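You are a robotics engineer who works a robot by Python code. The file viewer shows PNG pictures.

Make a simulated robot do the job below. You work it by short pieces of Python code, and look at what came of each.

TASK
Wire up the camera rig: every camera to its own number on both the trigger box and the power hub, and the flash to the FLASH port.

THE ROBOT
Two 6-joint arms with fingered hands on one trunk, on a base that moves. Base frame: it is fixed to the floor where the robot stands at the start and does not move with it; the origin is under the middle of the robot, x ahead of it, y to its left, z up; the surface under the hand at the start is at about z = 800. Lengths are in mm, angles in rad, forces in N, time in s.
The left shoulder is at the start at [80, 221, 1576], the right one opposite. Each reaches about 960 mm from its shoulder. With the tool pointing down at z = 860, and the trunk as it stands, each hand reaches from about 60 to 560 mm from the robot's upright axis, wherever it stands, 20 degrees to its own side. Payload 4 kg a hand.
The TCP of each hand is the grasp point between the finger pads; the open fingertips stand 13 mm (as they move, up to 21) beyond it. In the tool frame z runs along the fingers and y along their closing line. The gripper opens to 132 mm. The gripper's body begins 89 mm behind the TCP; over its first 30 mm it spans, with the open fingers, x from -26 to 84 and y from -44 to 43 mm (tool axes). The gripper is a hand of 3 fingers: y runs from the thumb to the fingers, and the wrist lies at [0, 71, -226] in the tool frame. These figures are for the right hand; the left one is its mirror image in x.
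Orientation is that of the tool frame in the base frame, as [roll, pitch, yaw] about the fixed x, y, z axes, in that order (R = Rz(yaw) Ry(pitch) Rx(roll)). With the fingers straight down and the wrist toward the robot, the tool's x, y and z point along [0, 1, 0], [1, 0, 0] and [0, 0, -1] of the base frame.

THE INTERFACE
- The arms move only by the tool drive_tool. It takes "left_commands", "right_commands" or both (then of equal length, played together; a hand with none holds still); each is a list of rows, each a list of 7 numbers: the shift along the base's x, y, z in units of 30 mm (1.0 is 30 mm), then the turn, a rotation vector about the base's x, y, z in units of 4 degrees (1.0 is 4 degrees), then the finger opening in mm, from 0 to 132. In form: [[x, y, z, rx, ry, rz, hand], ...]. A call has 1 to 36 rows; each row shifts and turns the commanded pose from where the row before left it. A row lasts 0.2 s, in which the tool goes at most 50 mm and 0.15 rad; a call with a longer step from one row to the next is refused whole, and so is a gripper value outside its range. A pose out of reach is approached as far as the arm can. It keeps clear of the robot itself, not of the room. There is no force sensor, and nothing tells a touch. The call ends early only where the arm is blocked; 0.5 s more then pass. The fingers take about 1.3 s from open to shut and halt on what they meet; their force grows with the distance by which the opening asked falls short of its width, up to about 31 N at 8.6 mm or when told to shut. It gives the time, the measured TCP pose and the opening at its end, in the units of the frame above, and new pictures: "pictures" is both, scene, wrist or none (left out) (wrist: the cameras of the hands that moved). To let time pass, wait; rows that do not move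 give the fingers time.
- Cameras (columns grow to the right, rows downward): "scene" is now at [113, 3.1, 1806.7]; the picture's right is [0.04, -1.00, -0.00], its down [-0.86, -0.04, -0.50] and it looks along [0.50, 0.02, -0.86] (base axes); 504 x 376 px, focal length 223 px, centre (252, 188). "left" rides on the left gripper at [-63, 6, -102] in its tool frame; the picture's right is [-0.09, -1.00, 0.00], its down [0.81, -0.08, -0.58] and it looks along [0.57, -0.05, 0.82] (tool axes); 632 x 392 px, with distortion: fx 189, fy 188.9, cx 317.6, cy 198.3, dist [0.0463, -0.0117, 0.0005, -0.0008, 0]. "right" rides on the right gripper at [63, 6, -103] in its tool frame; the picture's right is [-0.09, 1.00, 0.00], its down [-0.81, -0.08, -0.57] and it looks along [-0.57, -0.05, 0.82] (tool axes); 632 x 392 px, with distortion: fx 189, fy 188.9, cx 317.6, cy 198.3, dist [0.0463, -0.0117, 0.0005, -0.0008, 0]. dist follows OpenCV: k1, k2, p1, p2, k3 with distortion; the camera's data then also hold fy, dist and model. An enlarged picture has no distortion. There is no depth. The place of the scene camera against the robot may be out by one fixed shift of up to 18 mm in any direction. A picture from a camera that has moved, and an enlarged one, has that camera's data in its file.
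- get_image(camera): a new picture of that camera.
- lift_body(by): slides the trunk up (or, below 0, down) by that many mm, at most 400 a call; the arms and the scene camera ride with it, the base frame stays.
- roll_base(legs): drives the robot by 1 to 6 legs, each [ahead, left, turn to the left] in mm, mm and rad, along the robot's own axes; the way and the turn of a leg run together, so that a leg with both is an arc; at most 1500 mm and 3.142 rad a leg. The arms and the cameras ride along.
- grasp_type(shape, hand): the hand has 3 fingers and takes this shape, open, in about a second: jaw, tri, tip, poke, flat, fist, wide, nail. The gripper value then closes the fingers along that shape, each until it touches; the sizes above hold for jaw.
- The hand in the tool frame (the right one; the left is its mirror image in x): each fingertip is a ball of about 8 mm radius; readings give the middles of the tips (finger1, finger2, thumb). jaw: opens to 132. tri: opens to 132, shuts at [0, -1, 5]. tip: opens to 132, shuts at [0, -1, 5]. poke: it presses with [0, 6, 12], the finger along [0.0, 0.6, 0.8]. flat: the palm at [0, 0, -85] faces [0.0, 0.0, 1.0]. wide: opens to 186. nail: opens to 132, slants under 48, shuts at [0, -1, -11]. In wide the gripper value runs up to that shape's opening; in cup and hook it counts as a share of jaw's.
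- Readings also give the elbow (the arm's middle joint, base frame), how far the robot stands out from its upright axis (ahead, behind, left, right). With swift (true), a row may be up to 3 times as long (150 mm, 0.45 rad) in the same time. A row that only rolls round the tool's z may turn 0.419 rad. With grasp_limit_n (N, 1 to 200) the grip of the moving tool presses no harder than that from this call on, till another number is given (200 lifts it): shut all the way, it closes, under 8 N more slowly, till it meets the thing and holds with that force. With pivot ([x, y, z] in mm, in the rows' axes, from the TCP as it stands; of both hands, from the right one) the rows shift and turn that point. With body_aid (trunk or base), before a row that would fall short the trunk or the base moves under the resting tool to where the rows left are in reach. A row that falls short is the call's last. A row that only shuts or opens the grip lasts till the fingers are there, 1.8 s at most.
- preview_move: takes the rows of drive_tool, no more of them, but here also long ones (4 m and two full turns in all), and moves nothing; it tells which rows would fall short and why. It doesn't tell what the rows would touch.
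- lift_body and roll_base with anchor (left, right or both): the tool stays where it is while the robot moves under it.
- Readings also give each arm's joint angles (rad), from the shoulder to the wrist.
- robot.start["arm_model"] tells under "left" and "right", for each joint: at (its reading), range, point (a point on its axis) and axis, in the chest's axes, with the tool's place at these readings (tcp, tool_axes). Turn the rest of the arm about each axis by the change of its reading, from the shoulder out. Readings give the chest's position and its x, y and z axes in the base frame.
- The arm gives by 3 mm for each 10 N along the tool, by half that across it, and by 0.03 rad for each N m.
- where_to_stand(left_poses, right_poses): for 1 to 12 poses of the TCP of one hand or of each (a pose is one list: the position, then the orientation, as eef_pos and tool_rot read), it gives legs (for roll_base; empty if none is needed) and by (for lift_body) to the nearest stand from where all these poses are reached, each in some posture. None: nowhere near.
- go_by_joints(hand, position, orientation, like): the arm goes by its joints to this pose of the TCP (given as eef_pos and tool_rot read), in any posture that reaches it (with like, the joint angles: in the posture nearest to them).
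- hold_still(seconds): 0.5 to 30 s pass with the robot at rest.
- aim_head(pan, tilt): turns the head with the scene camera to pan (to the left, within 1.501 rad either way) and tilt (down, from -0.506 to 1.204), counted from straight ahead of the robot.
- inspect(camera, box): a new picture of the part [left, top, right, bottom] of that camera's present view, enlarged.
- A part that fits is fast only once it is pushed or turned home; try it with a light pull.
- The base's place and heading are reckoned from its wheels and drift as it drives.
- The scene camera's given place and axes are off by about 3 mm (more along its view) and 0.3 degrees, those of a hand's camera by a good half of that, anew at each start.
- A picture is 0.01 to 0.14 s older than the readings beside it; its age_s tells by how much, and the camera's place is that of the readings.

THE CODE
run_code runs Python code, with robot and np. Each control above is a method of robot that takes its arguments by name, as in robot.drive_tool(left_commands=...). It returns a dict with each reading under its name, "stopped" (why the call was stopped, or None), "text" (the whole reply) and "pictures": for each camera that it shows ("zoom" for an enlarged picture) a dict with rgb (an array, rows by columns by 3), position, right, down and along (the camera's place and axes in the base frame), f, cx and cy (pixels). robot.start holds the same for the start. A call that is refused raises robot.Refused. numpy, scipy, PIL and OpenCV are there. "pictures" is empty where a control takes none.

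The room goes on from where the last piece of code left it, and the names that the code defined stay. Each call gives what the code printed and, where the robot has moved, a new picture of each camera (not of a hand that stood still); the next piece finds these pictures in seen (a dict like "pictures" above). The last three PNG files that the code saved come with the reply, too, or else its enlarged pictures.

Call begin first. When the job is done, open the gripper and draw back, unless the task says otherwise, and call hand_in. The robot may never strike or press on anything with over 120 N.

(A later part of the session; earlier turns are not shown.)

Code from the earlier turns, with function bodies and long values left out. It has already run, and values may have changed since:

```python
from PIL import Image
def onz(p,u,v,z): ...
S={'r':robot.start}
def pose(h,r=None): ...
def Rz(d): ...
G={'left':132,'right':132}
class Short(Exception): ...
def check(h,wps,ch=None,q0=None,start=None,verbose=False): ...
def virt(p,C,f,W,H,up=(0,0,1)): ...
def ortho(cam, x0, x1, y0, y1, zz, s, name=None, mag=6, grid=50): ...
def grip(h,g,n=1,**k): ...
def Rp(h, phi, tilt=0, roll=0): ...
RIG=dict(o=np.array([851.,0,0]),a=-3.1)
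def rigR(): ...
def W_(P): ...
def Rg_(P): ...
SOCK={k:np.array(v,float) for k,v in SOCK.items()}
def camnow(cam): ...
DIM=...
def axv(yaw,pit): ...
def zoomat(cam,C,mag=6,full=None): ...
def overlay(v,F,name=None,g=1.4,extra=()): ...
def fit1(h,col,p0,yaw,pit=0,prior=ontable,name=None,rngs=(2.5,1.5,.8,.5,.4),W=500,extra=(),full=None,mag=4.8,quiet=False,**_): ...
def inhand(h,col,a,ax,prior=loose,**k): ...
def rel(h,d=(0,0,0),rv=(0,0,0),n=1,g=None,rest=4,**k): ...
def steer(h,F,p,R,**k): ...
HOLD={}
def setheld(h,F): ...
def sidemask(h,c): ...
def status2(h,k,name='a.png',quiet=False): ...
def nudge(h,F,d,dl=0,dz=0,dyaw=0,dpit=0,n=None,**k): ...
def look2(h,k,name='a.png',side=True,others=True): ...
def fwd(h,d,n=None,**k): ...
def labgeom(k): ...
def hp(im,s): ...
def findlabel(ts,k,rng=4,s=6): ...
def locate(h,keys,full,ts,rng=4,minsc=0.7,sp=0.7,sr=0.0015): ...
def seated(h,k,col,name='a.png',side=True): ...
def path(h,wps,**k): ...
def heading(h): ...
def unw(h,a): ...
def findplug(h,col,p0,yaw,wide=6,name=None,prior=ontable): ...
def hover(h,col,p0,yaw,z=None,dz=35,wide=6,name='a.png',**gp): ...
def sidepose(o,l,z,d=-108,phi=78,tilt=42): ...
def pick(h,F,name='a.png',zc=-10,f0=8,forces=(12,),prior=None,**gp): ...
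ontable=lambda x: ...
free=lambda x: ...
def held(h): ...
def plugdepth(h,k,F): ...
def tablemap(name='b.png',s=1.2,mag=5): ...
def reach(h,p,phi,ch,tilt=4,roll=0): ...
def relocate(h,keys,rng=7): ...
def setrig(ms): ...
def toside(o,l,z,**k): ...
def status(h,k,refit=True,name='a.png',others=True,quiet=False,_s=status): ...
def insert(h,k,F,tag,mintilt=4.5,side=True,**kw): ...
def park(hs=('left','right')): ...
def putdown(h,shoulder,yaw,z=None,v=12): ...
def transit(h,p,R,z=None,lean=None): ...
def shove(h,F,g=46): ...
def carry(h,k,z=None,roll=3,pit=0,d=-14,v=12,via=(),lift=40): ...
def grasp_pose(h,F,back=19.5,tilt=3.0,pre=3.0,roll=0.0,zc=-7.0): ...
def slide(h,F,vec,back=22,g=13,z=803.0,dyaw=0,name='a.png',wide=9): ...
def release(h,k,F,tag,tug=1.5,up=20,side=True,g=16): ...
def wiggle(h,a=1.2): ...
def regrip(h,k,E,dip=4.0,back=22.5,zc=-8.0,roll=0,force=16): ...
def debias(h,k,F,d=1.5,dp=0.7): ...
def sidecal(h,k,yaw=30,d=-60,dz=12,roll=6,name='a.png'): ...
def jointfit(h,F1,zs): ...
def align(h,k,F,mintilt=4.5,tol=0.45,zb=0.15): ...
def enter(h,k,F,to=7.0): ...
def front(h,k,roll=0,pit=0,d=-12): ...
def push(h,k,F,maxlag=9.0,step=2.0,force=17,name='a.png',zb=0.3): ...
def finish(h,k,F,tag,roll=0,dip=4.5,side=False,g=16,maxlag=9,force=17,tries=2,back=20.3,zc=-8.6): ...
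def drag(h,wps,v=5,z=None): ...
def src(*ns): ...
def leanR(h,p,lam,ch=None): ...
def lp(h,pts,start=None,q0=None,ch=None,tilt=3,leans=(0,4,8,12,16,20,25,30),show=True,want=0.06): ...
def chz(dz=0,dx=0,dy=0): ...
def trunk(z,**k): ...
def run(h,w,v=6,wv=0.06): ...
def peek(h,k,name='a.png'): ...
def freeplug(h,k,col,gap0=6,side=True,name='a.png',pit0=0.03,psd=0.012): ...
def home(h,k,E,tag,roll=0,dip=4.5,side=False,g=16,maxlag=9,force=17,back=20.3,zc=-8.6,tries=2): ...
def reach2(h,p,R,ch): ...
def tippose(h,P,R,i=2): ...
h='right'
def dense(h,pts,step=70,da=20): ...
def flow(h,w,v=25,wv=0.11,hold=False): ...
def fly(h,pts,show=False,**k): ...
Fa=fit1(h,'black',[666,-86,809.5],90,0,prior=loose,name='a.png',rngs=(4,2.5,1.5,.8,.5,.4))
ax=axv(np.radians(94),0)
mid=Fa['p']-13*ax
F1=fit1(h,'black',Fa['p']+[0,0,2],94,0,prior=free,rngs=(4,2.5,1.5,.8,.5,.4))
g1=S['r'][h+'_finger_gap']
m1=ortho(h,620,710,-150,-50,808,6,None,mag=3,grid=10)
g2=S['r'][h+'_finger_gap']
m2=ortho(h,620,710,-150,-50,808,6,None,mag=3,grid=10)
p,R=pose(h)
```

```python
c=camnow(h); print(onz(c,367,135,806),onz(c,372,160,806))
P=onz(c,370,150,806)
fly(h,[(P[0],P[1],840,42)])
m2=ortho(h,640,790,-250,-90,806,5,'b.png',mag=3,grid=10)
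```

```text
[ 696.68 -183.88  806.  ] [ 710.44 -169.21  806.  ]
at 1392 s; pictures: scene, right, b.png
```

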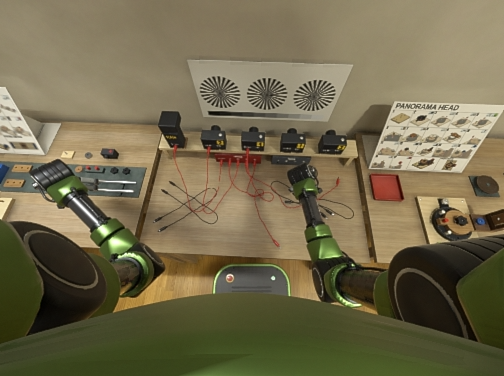

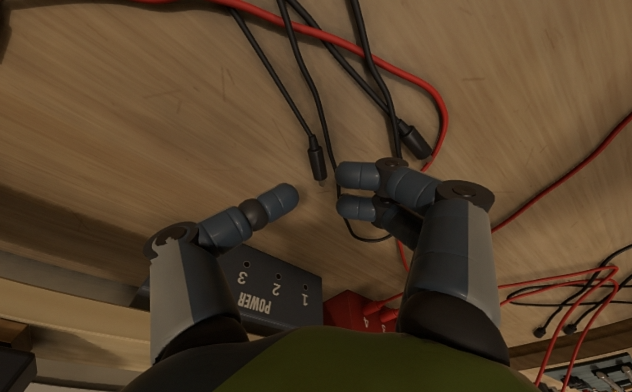

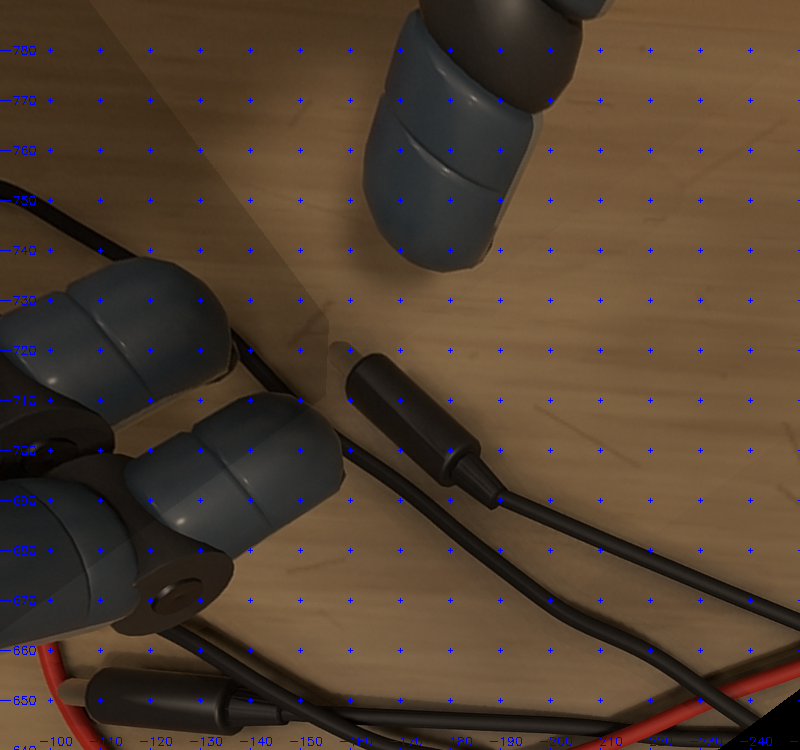

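```python
F=findplug(h,'black',[715,-163],46,6,'a.png')
F=slide(h,F,[24,-22],back=15,z=803.0,dyaw=-8)
```

```text
black shoulder [ 714.61 -163.1   805.81] yaw 47.4 pit -0.0 n 204/218 sd [0.05 0.04 0.09] {0: (48, 0.04), 1: (50, 0.01), 2: (58, -0.02), 3: (7, -0.07), 4: (0, -0.28), 5: (18, 0.0), 6: (23, 0.06)}
black shoulder [ 741.51 -179.82  805.96] yaw 39.8 pit 0.0 n 204/212 sd [0.05 0.04 0.09] {0: (48, 0.05), 1: (50, 0.09), 2: (56, 0.02), 3: (6, -0.04), 4: (10, -0.05), 5: (18, 0.09), 6: (16, 0.15)}
at 1402 s; pictures: scene, right, a.png
```

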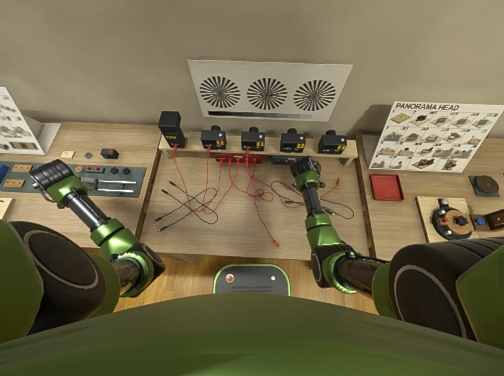

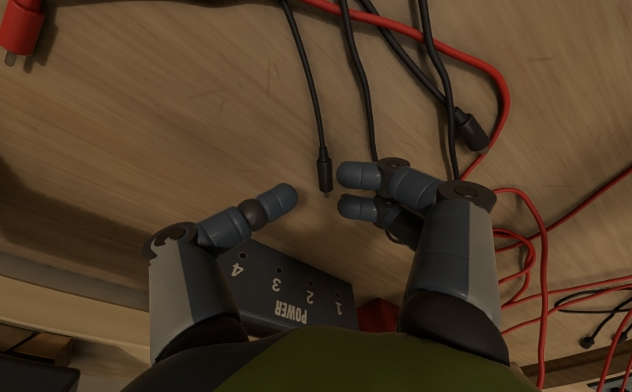

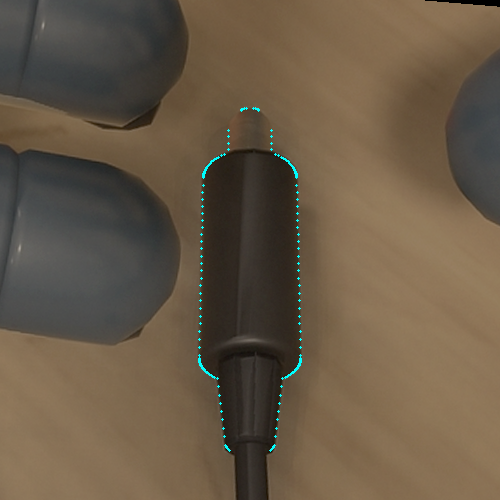

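```python
trunk(1485,anchor='right'); F=findplug(h,'black',F['p'],F['yaw'],3)
F=pick(h,F,tilt=4)
k='P4'
fly(h,[(750,-200,818,20),(775,-205,822,2)],v=7,wv=0.06,hold=True)
p,R=sidepose('left',SOCK[k][1]+290,900); print(p,check('left',transit('left',p,R)))
```

```text
chest [204.8, 47.4, 1486.6]
black shoulder [ 740.07 -180.6   805.73] yaw 39.7 pit -0.1 n 200/212 sd [0.05 0.04 0.09] {0: (48, 0.0), 1: (50, -0.04), 2: (56, -0.09), 3: (6, -0.06), 4: (0, -0.28), 5: (18, 0.03), 6: (22, 0.02)}
above [-19.1   -1.34   0.84] [ 741.71 -179.94  805.8 ] 176
down [-20.09  -1.16  -5.68] 174 zmid -6.9
gaps [7.2, 6.8, 5.7]
  in tool [-19.6   -2.45  -5.32] yaw -5.4 dip 1.8 tip [-28.56  -3.3   -5.03] n 88 | world [ 741.55 -179.79  811.79] 37.1 2.1
  zmid -5.9
gaps [5.7] 5.7 [ 777.3 -202.9  820.2]
[750.51  88.28 899.43] {'q': array([-0.1 ,  0.  ,  0.  ,  1.55,  0.55, -0.71, -2.88]), 'marg': np.float64(0.126), 'err': np.float64(0.0), 'minw': np.float64(0.71)}
at 1417 s; pictures: scene, right, left, a.png
```

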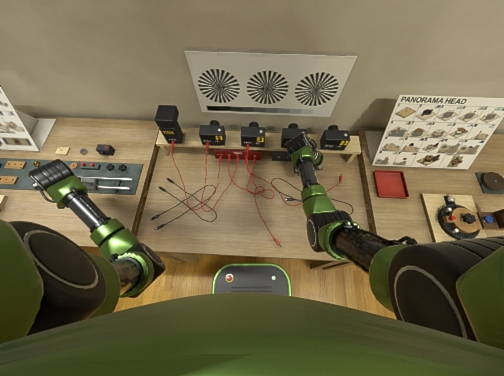

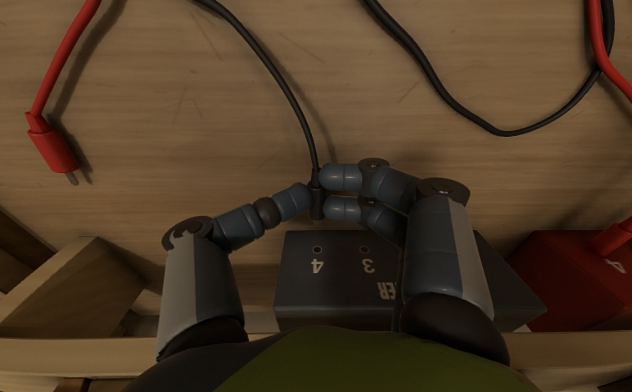

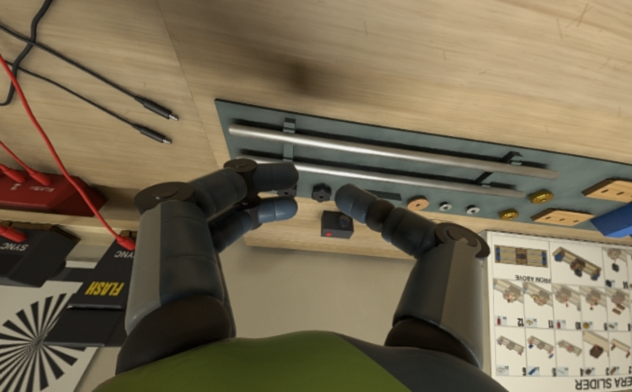

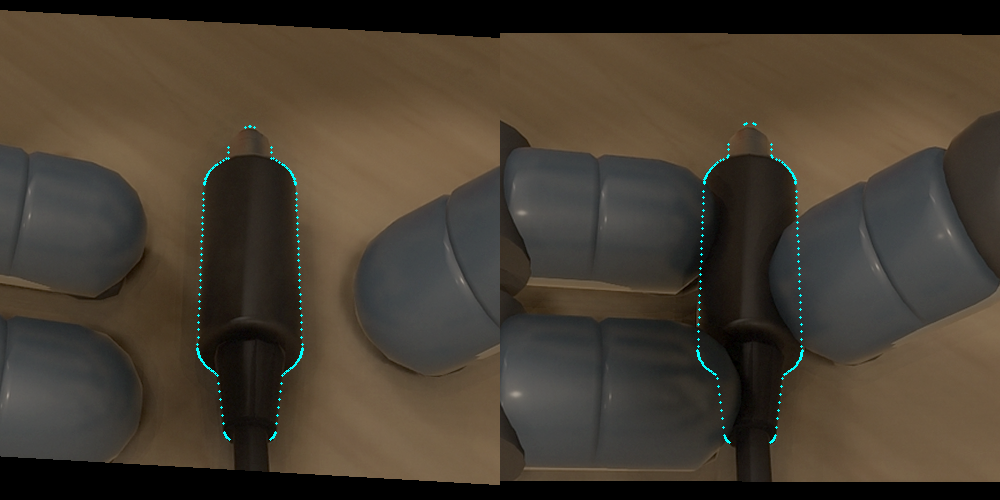

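```python
toside('left',SOCK[k][1]+290,900)
F=sidecal(h,k)
```

```text
in tool [-18.86  -2.41  -6.02] yaw -5.5 dip 2.7 tip [-27.81  -3.28  -5.6 ] n 86 | world [ 771.33 -194.5   834.78] 26.6 -0.7
  depth corr [ 0.94  1.01 -0.5 ]
P4 tip(d,l,z) [-60.78  15.19  12.13] yaw 30.3 pit -0.6 n 86 side 107 | mono [-61.31  14.8   12.79] -1.0 | slip [-0.56 -0.08  0.72] rings P4 P3 P2 P1 p4 p3 p2 p1 1
hold [-19.42  -2.49  -5.3 ] dip 2.6
at 1430 s; pictures: scene, right, left, a.png
```

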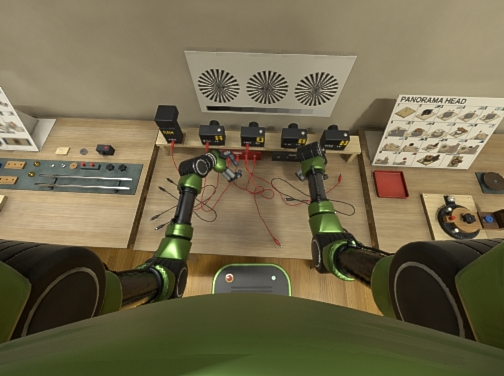

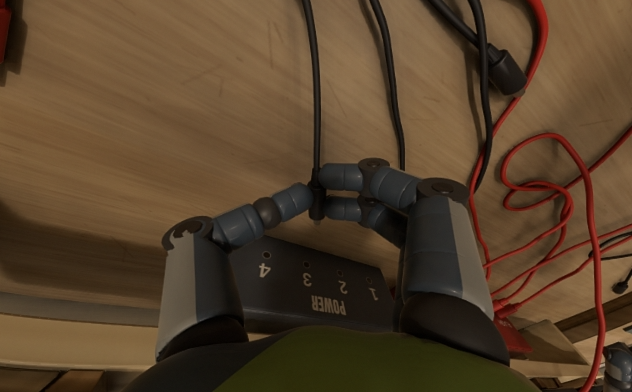

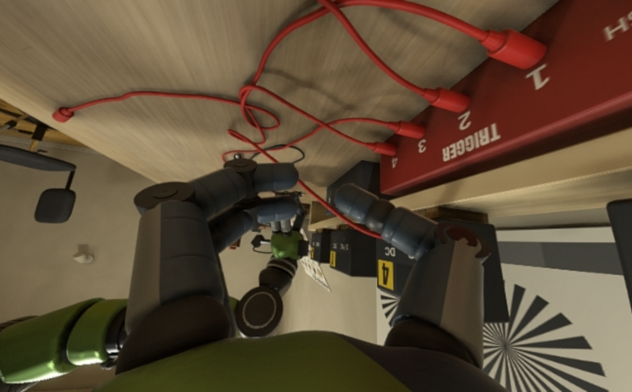

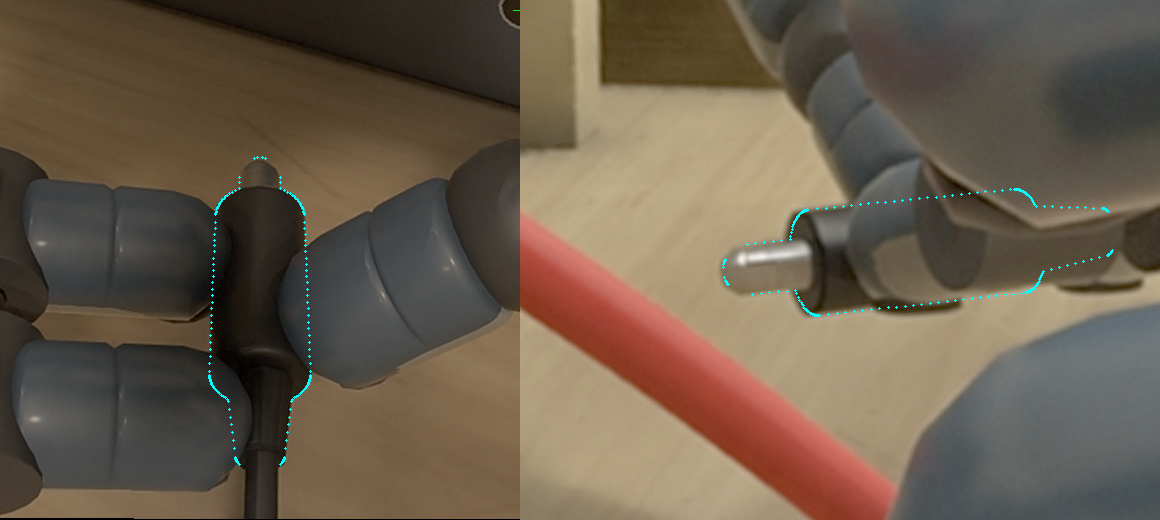

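```python
F=front(h,k); F=align(h,k,F,mintilt=3.2); F=enter(h,k,F,to=5.5)
```

```text
P4 [-11.37  -0.43  -2.59] y0.2 p0.2 4
dip 2.6, plug pitch 0.6
P4 [-2.49  0.77  0.63] y-0.3 p0.9 3
P4 [-1.35  0.8   0.67] y-0.2 p0.8 3
P4 [-0.97 -0.24  0.38] y-0.4 p0.9 5
P4 [ 1.76 -0.11  0.53] y-0.4 p1.0 4
P4 [ 4.63 -0.67  0.44] y-0.4 p0.7 3
plug depth 1.6, 2.6 n 87
not in?
Traceback (most recent call last):
  File "code173", line 1, in <module>
    F=front(h,k); F=align(h,k,F,mintilt=3.2); F=enter(h,k,F,to=5.5)
                                                ~~~~~^^^^^^^^^^^^^^
  File "code96", line 36, in enter
    if d2<2.6: print('not in?'); raise Short()
                                 ^^^^^^^^^^^^^
Short
at 1441 s; pictures: scene, right, a.png
```

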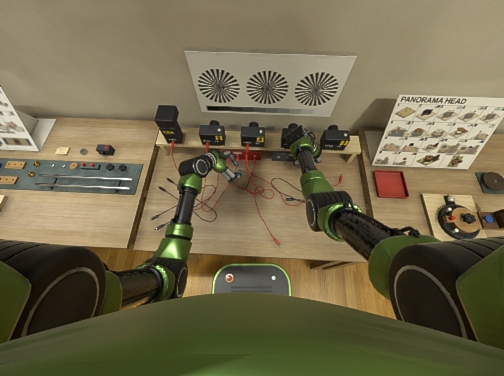

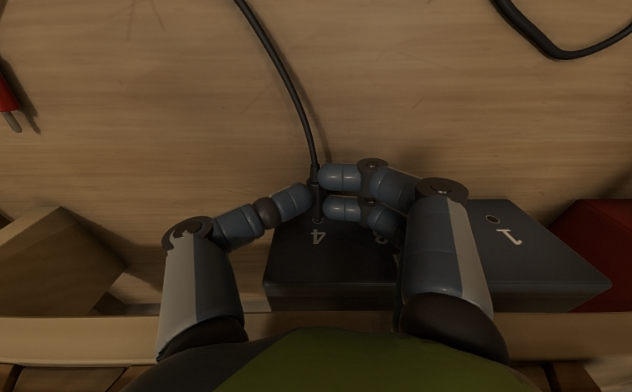

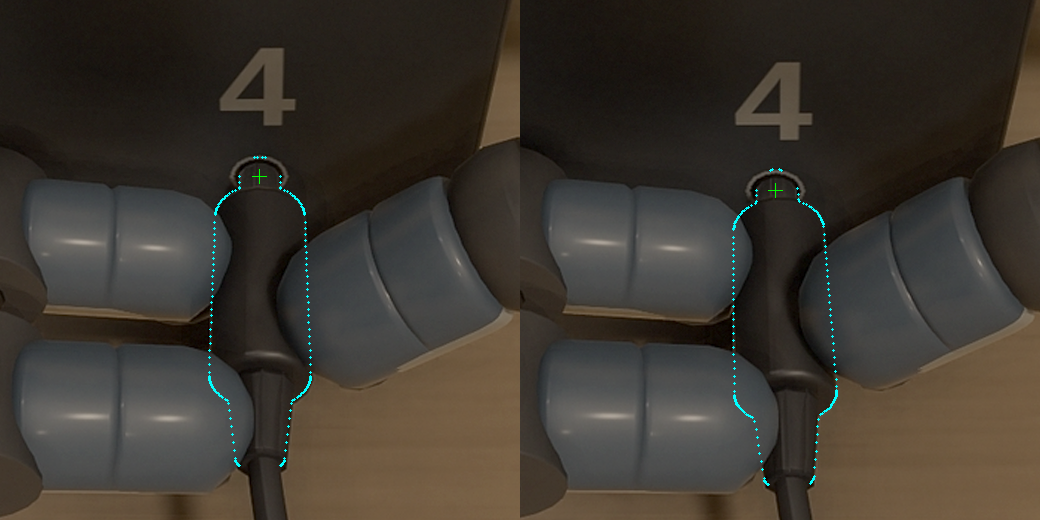

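```python
F=peek(h,k)
rel(h,rigR()@[1.0,0.8,1.0],n=2); F=peek(h,k)
rel(h,rigR()@[1.5,0,0],n=2); F=peek(h,k)
```

```text
hand [ 4.63 -0.67  0.44] plug depth 2.6 yaw 1.5 pit 0.7 n 87 grip 5.2
hand [5.02 0.36 1.07] plug depth 3.1 yaw -0.1 pit 1.3 n 87 grip 5.4
hand [5.16 0.62 0.33] plug depth 2.6 yaw -0.9 pit 0.9 n 85 grip 5.4
at 1443 s; pictures: scene, a.png
```

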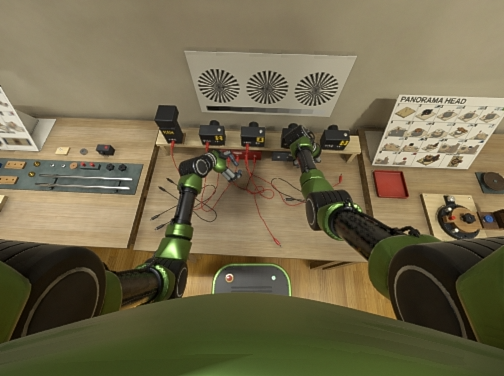

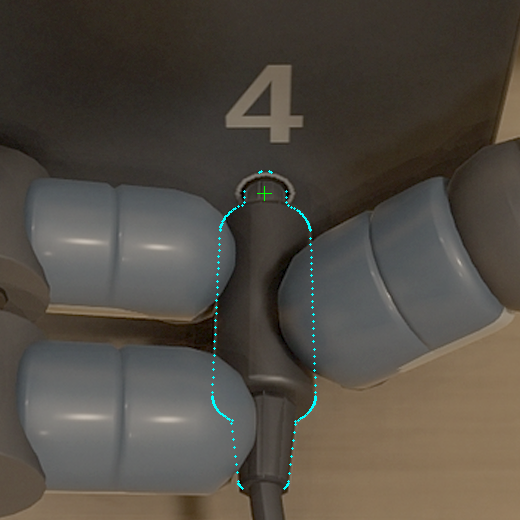

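```python
E=F['E']; C=W_(SOCK[k]+[-8,0,0]); zs=zoomat('left',C,6); cs=np.array(zs['position'])
vs=virt(zs,C,900*np.linalg.norm(C-cs)/60,900,600); Image.fromarray(overlay(vs,E,extra=[W_(SOCK[k]),W_(SOCK['P3'])],g=1.7)).save('a.png'); print(Rg_(cs))
```

```text
[-136.78  196.16  936.27]
at 1443 s; pictures: a.png
```

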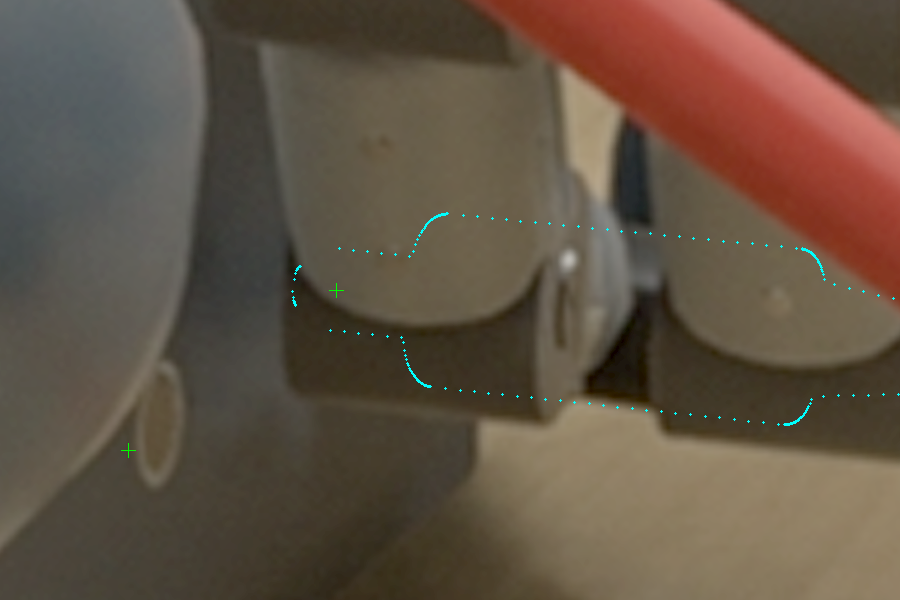

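```python
grip(h,0,2,grasp_limit_n=15)
for d in ([1.5,-0.4,0.8],[1.5,0,0.5]):
    rel(h,rigR()@d,n=2); F=peek(h,k)
    if 9-F['E']['gap']>4.5 or S['r'][h+'_finger_gap']<4: break
```

```text
hand [5.78 0.32 1.08] plug depth 3.7 yaw -0.5 pit 1.2 n 89 grip 5.2
hand [6.69 0.85 1.72] plug depth 4.7 yaw -1.9 pit 1.0 n 83 grip 5.2
at 1446 s; pictures: scene, a.png
```

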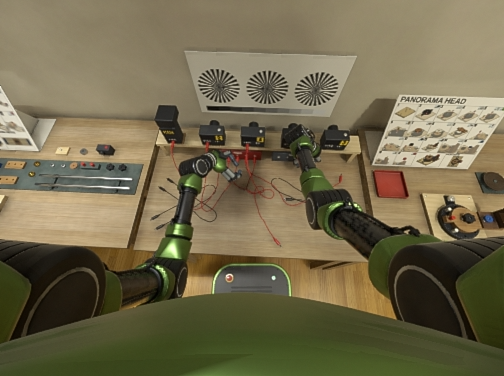

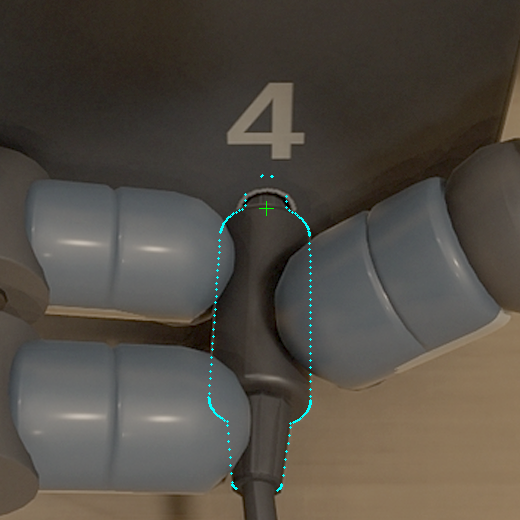

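```python
F['cmd']=11.0; E=finish(h,k,F,'R1')
```

```text
plug [-3.51  0.47 -0.37] yaw -3.8 pit 2.8 n 176
hold [-20.54  -1.16  -6.5 ] gap 6.3
P4 [ 5.61  0.25 -0.59] y-0.2 p0.1 3
cmd 7.6 hand [ 5.82  0.26 -0.16] gap 3.1 yaw 0.2 n 66 grip 5.9
cmd 9.6 hand [ 6.08 -0.08 -0.36] gap 3.2 yaw 0.7 n 66 grip 6.3
cmd 11.6 hand [ 6.9  -0.04 -0.26] gap 2.6 yaw 0.7 n 71 grip 6.3
cmd 13.6 hand [10.1   0.02  0.37] gap -1.0 yaw 0.6 n 67 grip 6.2
home
after light pull, hand [ 9.66 -0.07  0.7 ]
P4 shoulder [ 0.53 -0.1  -0.07] yaw 0.6 pit -1.1 n 153 p4 p3
at 1469 s; pictures: scene, right, a.png
```

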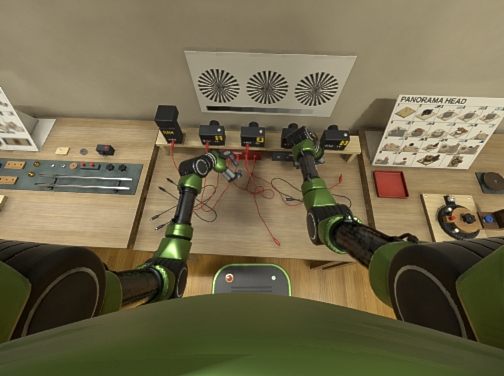

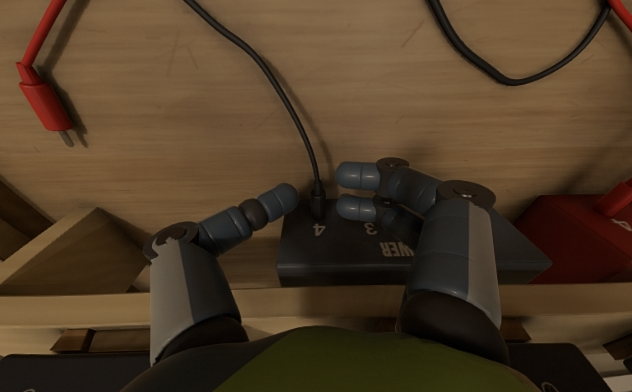

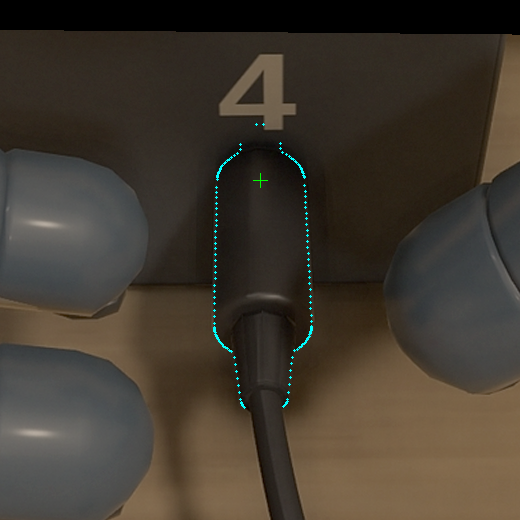

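```python
park(('right',))
m=ortho('scene',480,880,-430,20,804,2.8,'b.png',mag=6)
```

```text
at 1475 s; pictures: scene, right, b.png
```

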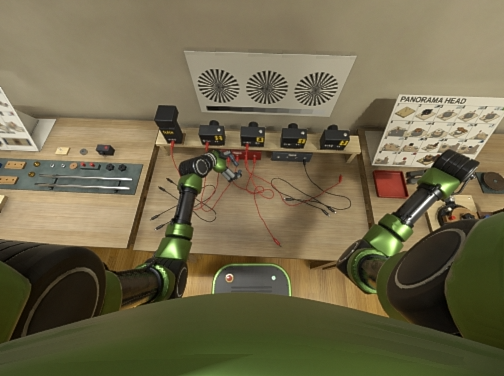

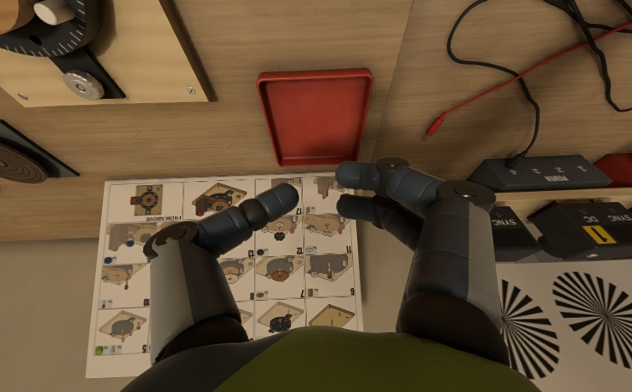

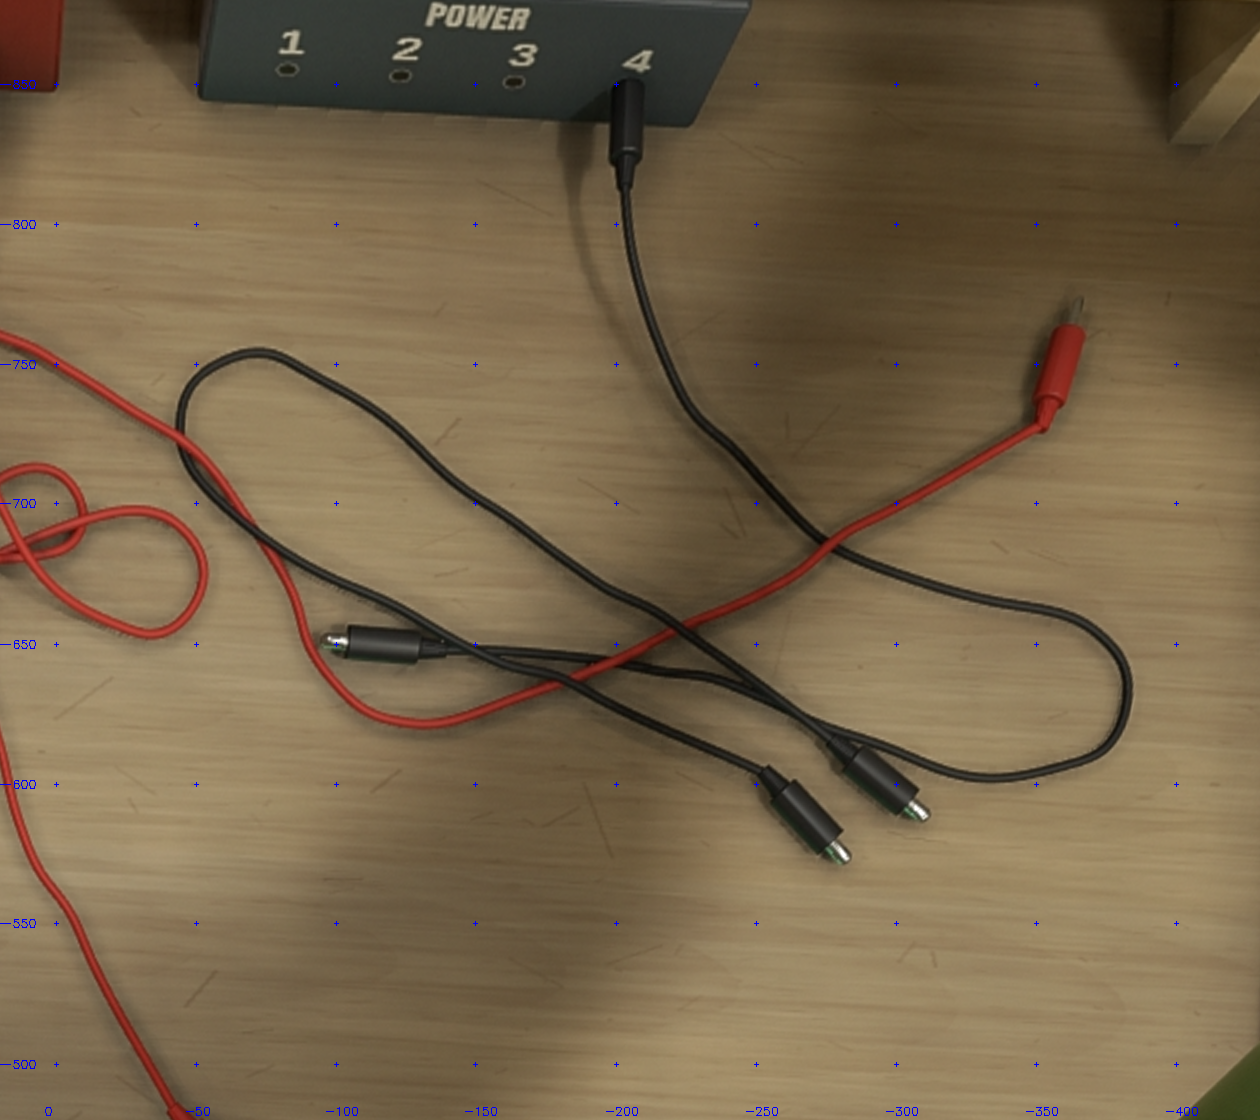

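```python
h='right'; G[h]=22
fly(h,[(720,-400,900,-12),(748,-360,835,-14)],show=True)
F=findplug(h,'red',[762,-365],-14,9,'a.png')
c=camnow(h); print('tray rim/table edge:',onz(c,100,150,800))
```

```text
lean/marg/elbow 0/0.56/e1.6 0/0.52/e1.5 0/0.48/e1.4 0/0.52/e1.3 0/0.57/e1.1
red shoulder [ 759.02 -370.05  805.69] yaw -17.2 pit -0.1 n 190/224 sd [0.06 0.03 0.09] {0: (50, 0.01), 1: (39, -0.1), 2: (56, -0.05), 3: (16, -0.01), 4: (1, -0.26), 5: (17, -0.01), 6: (11, -0.03)}
tray rim/table edge: [ 684.09 -502.06  800.  ]
at 1480 s; pictures: scene, right, a.png
```

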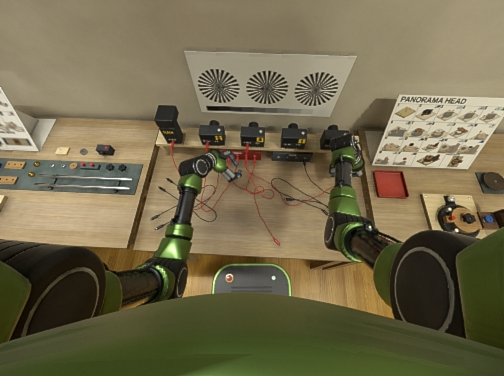

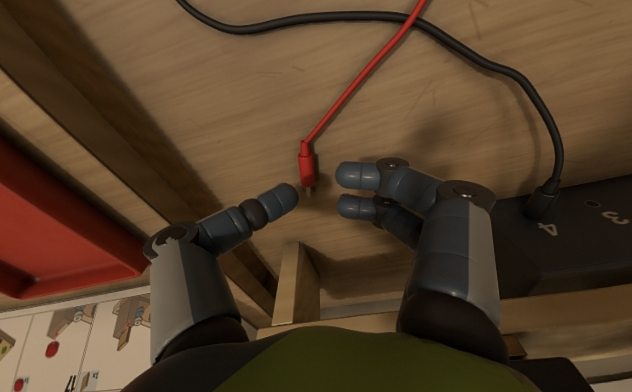

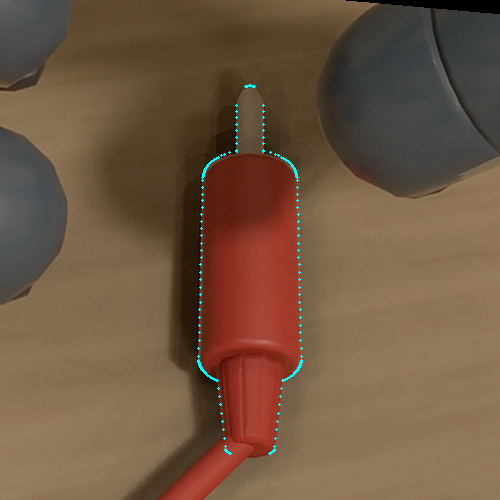

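```python
F=pick(h,F,back=14,tilt=2,pre=0.5)
fly(h,[(742,-385,812,-45),(738,-410,812,-65),(736,-432,812,-72)],v=5,wv=0.06,hold=True,show=True)
H=HOLD[h]; Fb=inhand(h,'red',H['a'],H['axt'])
m=ortho('scene',480,880,-470,100,804,2.0,'b.png',mag=5)
```

```text
above [-13.62  -0.15  -1.33] [ 760.21 -370.75  805.37] 191
down [-13.06  -0.55  -7.42] 183 zmid -8.1
gaps [9.2, 8.5, 7.8]
  in tool [-13.35  -0.79  -7.52] yaw -1.3 dip 2.3 tip [-26.44  -1.1   -6.99] n 106 | world [ 760.58 -370.79  815.6 ] -18.0 -0.3
  zmid -8.1
lean/marg/elbow 0/0.51/e0.9 0/0.40/e0.8 0/0.30/e0.5 4/0.36/e0.6
gaps [7.7] 7.7 [ 737.4 -431.2  811.9]
  in tool [-13.44  -0.83  -7.39] yaw -1.3 dip 1.9 tip [-26.53  -1.13  -6.94] n 117 | world [ 739.53 -443.22  821.78] -73.1 4.0
at 1497 s; pictures: scene, right, a.png, b.png
```

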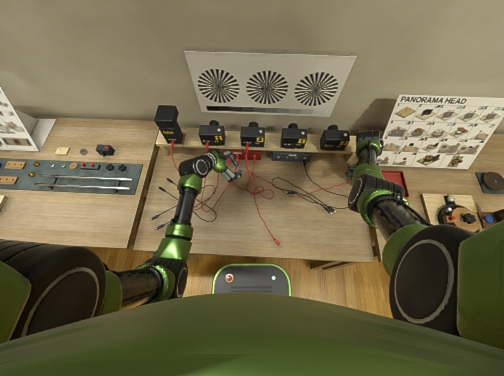

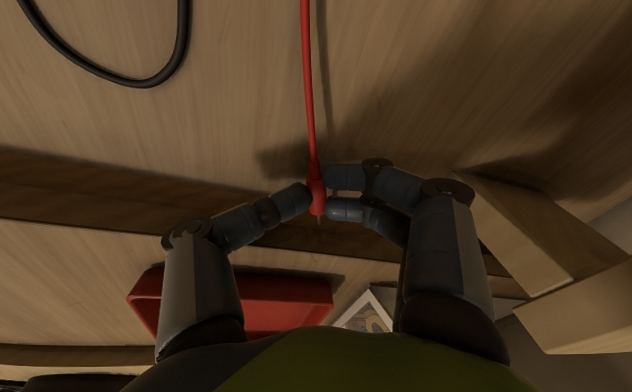

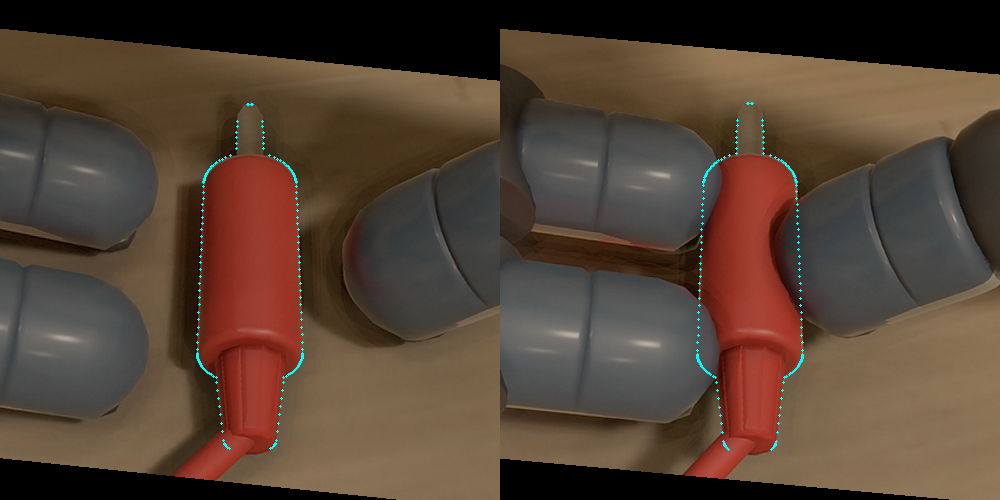

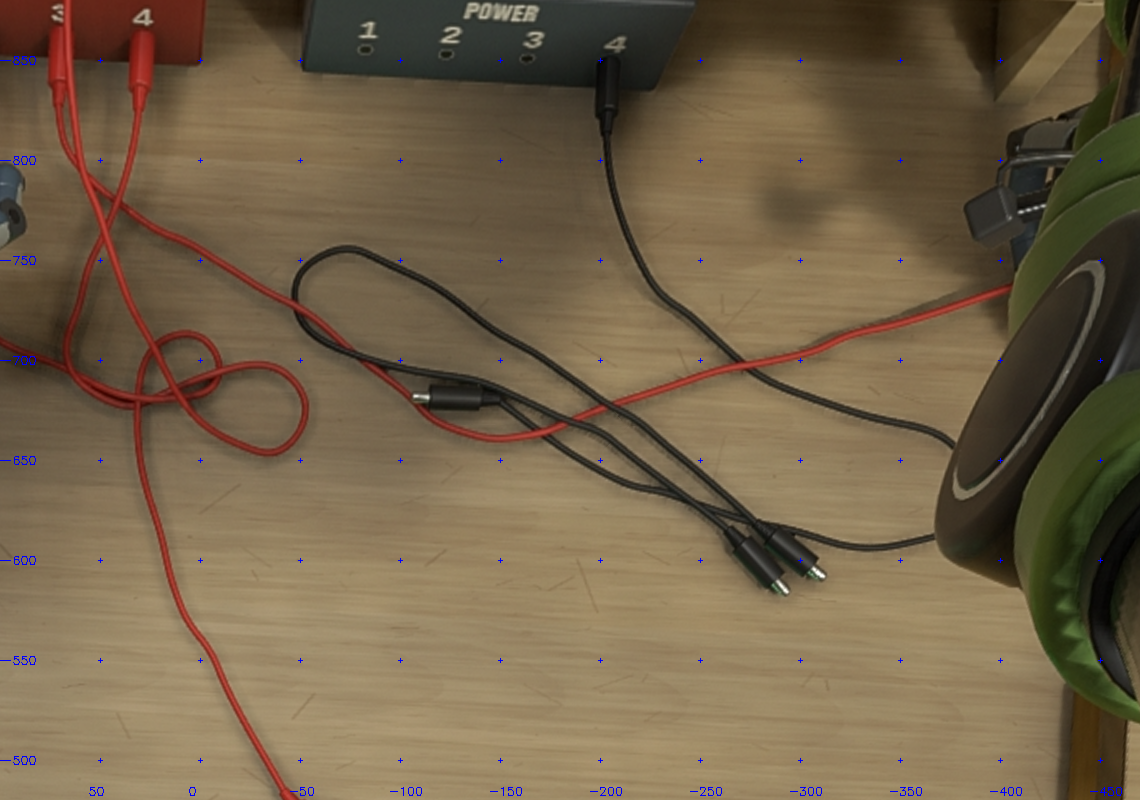

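```python
k='3S'; setheld(h,Fb)
path('left',[(pose('left')[0]+[-10,0,65],pose('left')[1])]); toside('left',SOCK[k][1]+290,962,phi=80)
fly(h,[(730,-380,840,-55),(735,-330,885,-30),(752,-292,922,-8)],v=8,wv=0.06,hold=True,show=True)
F=sidecal(h,k,yaw=22)
```

```text
lean/marg/elbow 0/0.22/e0.9 0/0.21/e1.1 0/0.23/e1.3 0/0.28/e1.4 0/0.33/e1.5
gaps [7.1] 7.1 [ 752.4 -292.7  921.4]
  in tool [-14.11  -1.16  -6.22] yaw -1.6 dip 1.1 tip [-27.21  -1.52  -5.97] n 124 | world [ 766.04 -270.09  937.35] 17.8 1.1
  depth corr [0.21 0.03 0.45]
3S tip(d,l,z) [-57.87  16.35  11.4 ] yaw 21.5 pit 0.9 n 122 side 46 | mono [-58.01  16.29  11.56] 1.1 | slip [-0.18 -0.02  0.15] rings 3S 3s 5
hold [-14.29  -1.18  -6.07] dip 1.2
at 1513 s; pictures: scene, right, left, a.png
```

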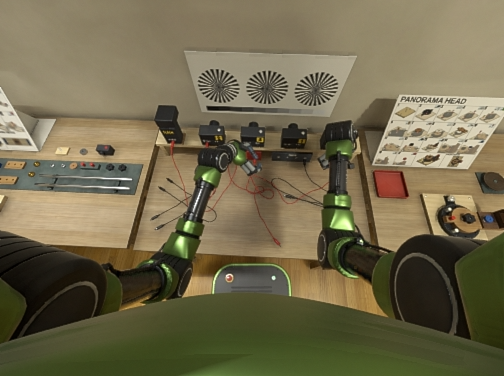

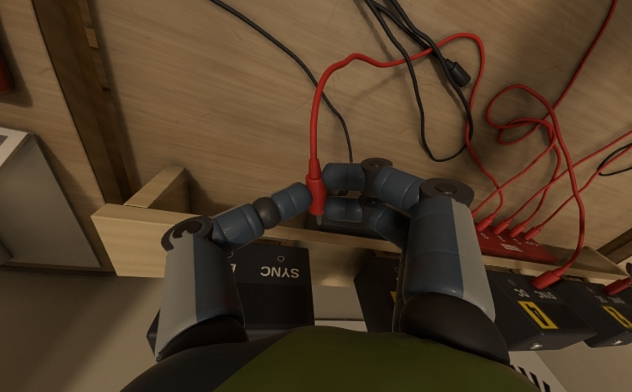

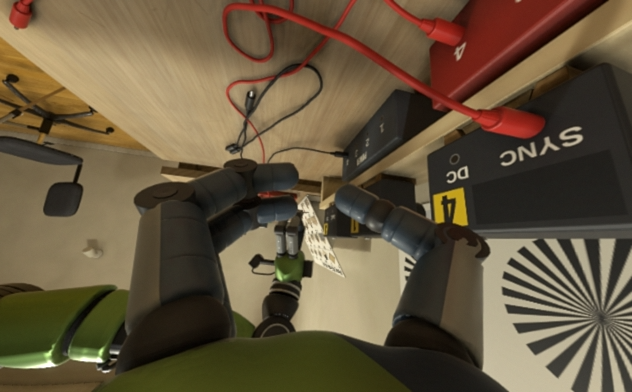

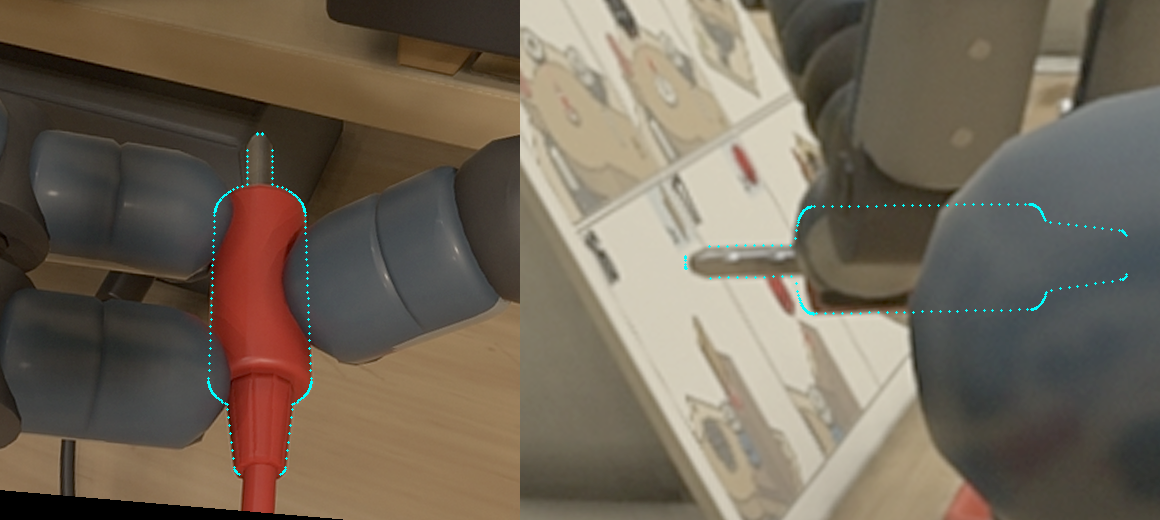

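```python
F=front(h,k); F=align(h,k,F,mintilt=0.5); F=enter(h,k,F,to=6.5)
```

```text
3S [-11.21   0.52  -1.  ] y0.2 p-0.1 10
dip 1.2, plug pitch 0.0
3S [-1.85 -0.55  0.25] y0.2 p-0.2 10
3S [-1.76 -0.14  0.18] y0.2 p-0.2 9
3S [ 2.61 -0.03  0.4 ] y0.2 p-0.2 9
3S [ 5.54  0.08 -0.72] y0.2 p-0.3 8
plug depth 2.9, 4.3 n 105
at 1523 s; pictures: scene, right, a.png
```

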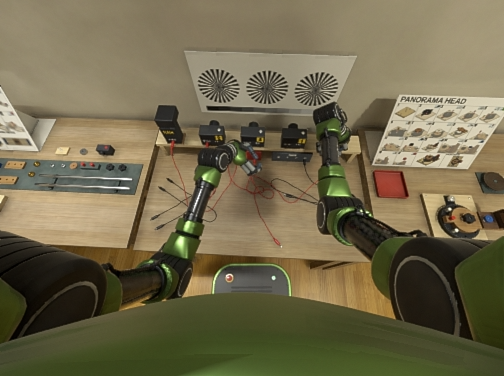

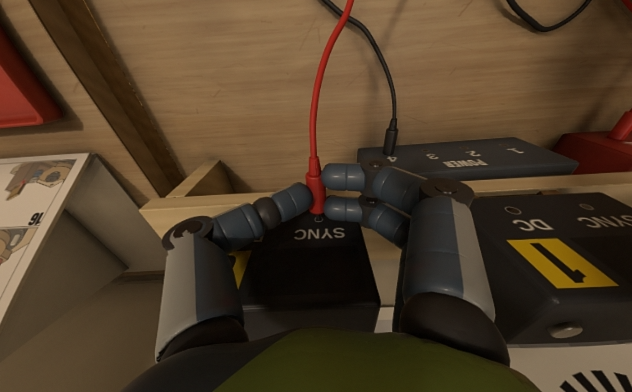

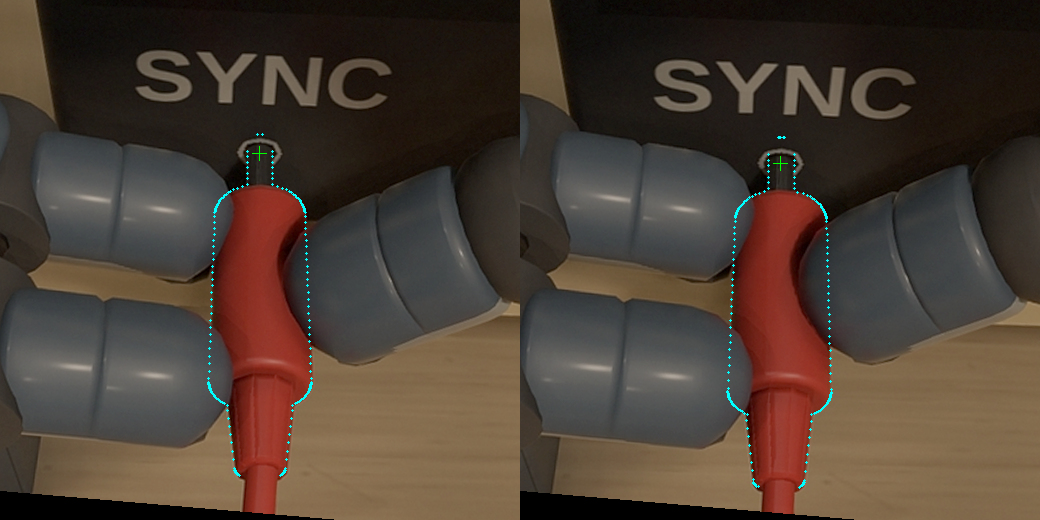

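```python
def deepen(h,k,F,want=5.0,n=4):
    Lp=DIM[F['col']]['Lp']; cmd=F['cmd']
    for i in range(n):
        if Lp-F['E']['gap']>=want or S['r'][h+'_finger_gap']<3.8: break
        ey=(F['E']['yaw']-RIG['a']+180)%360-180
        rel(h,rigR()@[1.3,np.clip(0.25*ey,-.5,.5),np.clip(0.8*(0.9-F['tip'][2]),0,1.2)],n=2); cmd+=1.3; F=peek(h,k)
    F['cmd']=cmd; S['F']=F
    if Lp-F['E']['gap']<min(want,4.0)-0.2: print('shallow'); raise Short()
    return F
F=deepen(h,k,F,5.2); E=finish(h,k,F,'E',dip=3,side=True)
```

```text
hand [ 7.14 -0.2   0.8 ] plug depth 6.0 yaw 0.5 pit 0.4 n 89 grip 7.0
plug [-6.75 -0.16 -0.75] yaw 0.7 pit 4.3 n 223
hold [-20.3   -1.55  -7.62] gap 7.4
3S [ 6.46 -0.15 -0.36] y-0.4 p0.3 7
cmd 8.5 hand [ 7.21 -0.72  0.22] gap 5.8 yaw -1.1 n 87 grip 6.8
cmd 10.5 hand [ 8.37 -0.8  -0.1 ] gap 5.0 yaw -0.9 n 87 grip 6.8
cmd 12.5 hand [ 9.47 -1.28  0.09] gap 4.0 yaw -0.2 n 88 grip 6.7
cmd 14.5 hand [10.61 -1.7   0.26] gap 3.1 yaw 0.5 n 82 grip 6.7
cmd 16.5 hand [13.95 -1.32  0.23] gap -0.3 yaw -0.1 n 83 grip 6.7
home
after light pull, hand [13.17 -1.37  0.47]
3S shoulder [ 0.03 -0.08  0.19] yaw 0.5 pit 0.1 n 170 3s 3d
at 1550 s; pictures: scene, right, a.png
```

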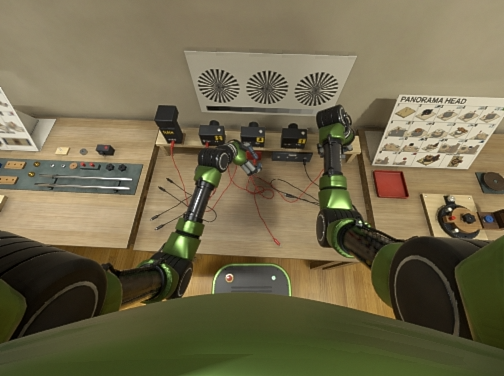

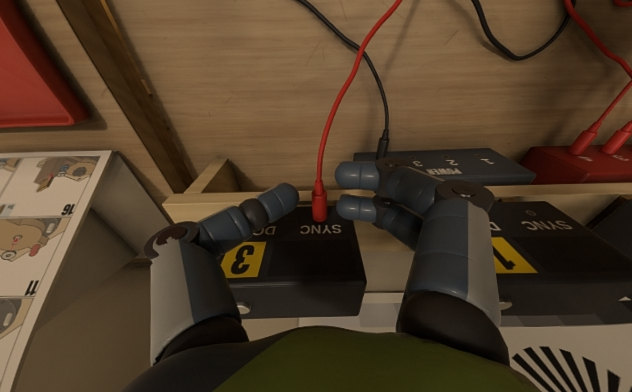

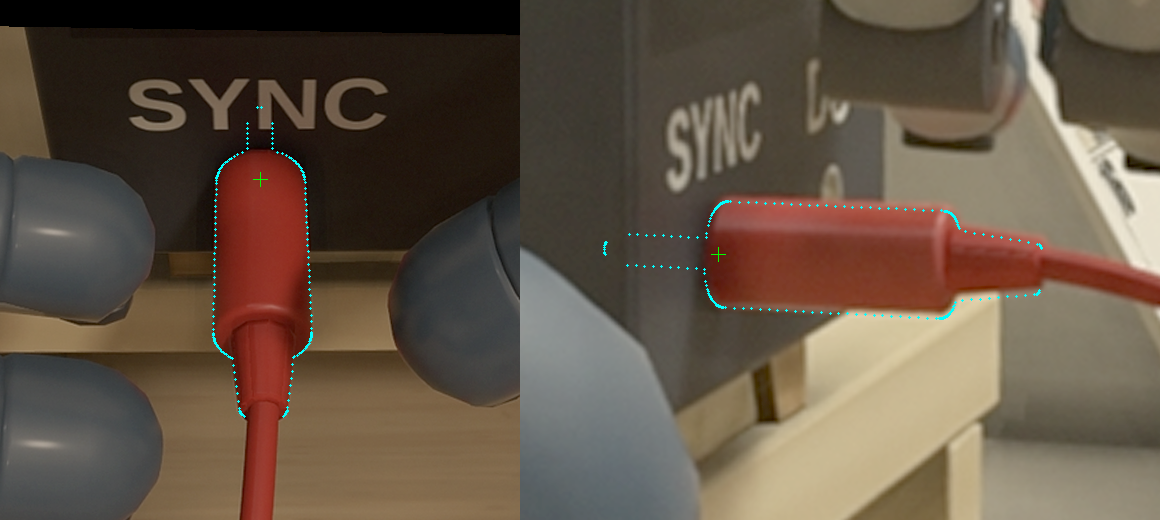

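```python
park(('right',))
m=ortho('scene',520,860,-430,-20,804,3.2,'b.png',mag=6)
```

```text
at 1556 s; pictures: scene, right, b.png
```

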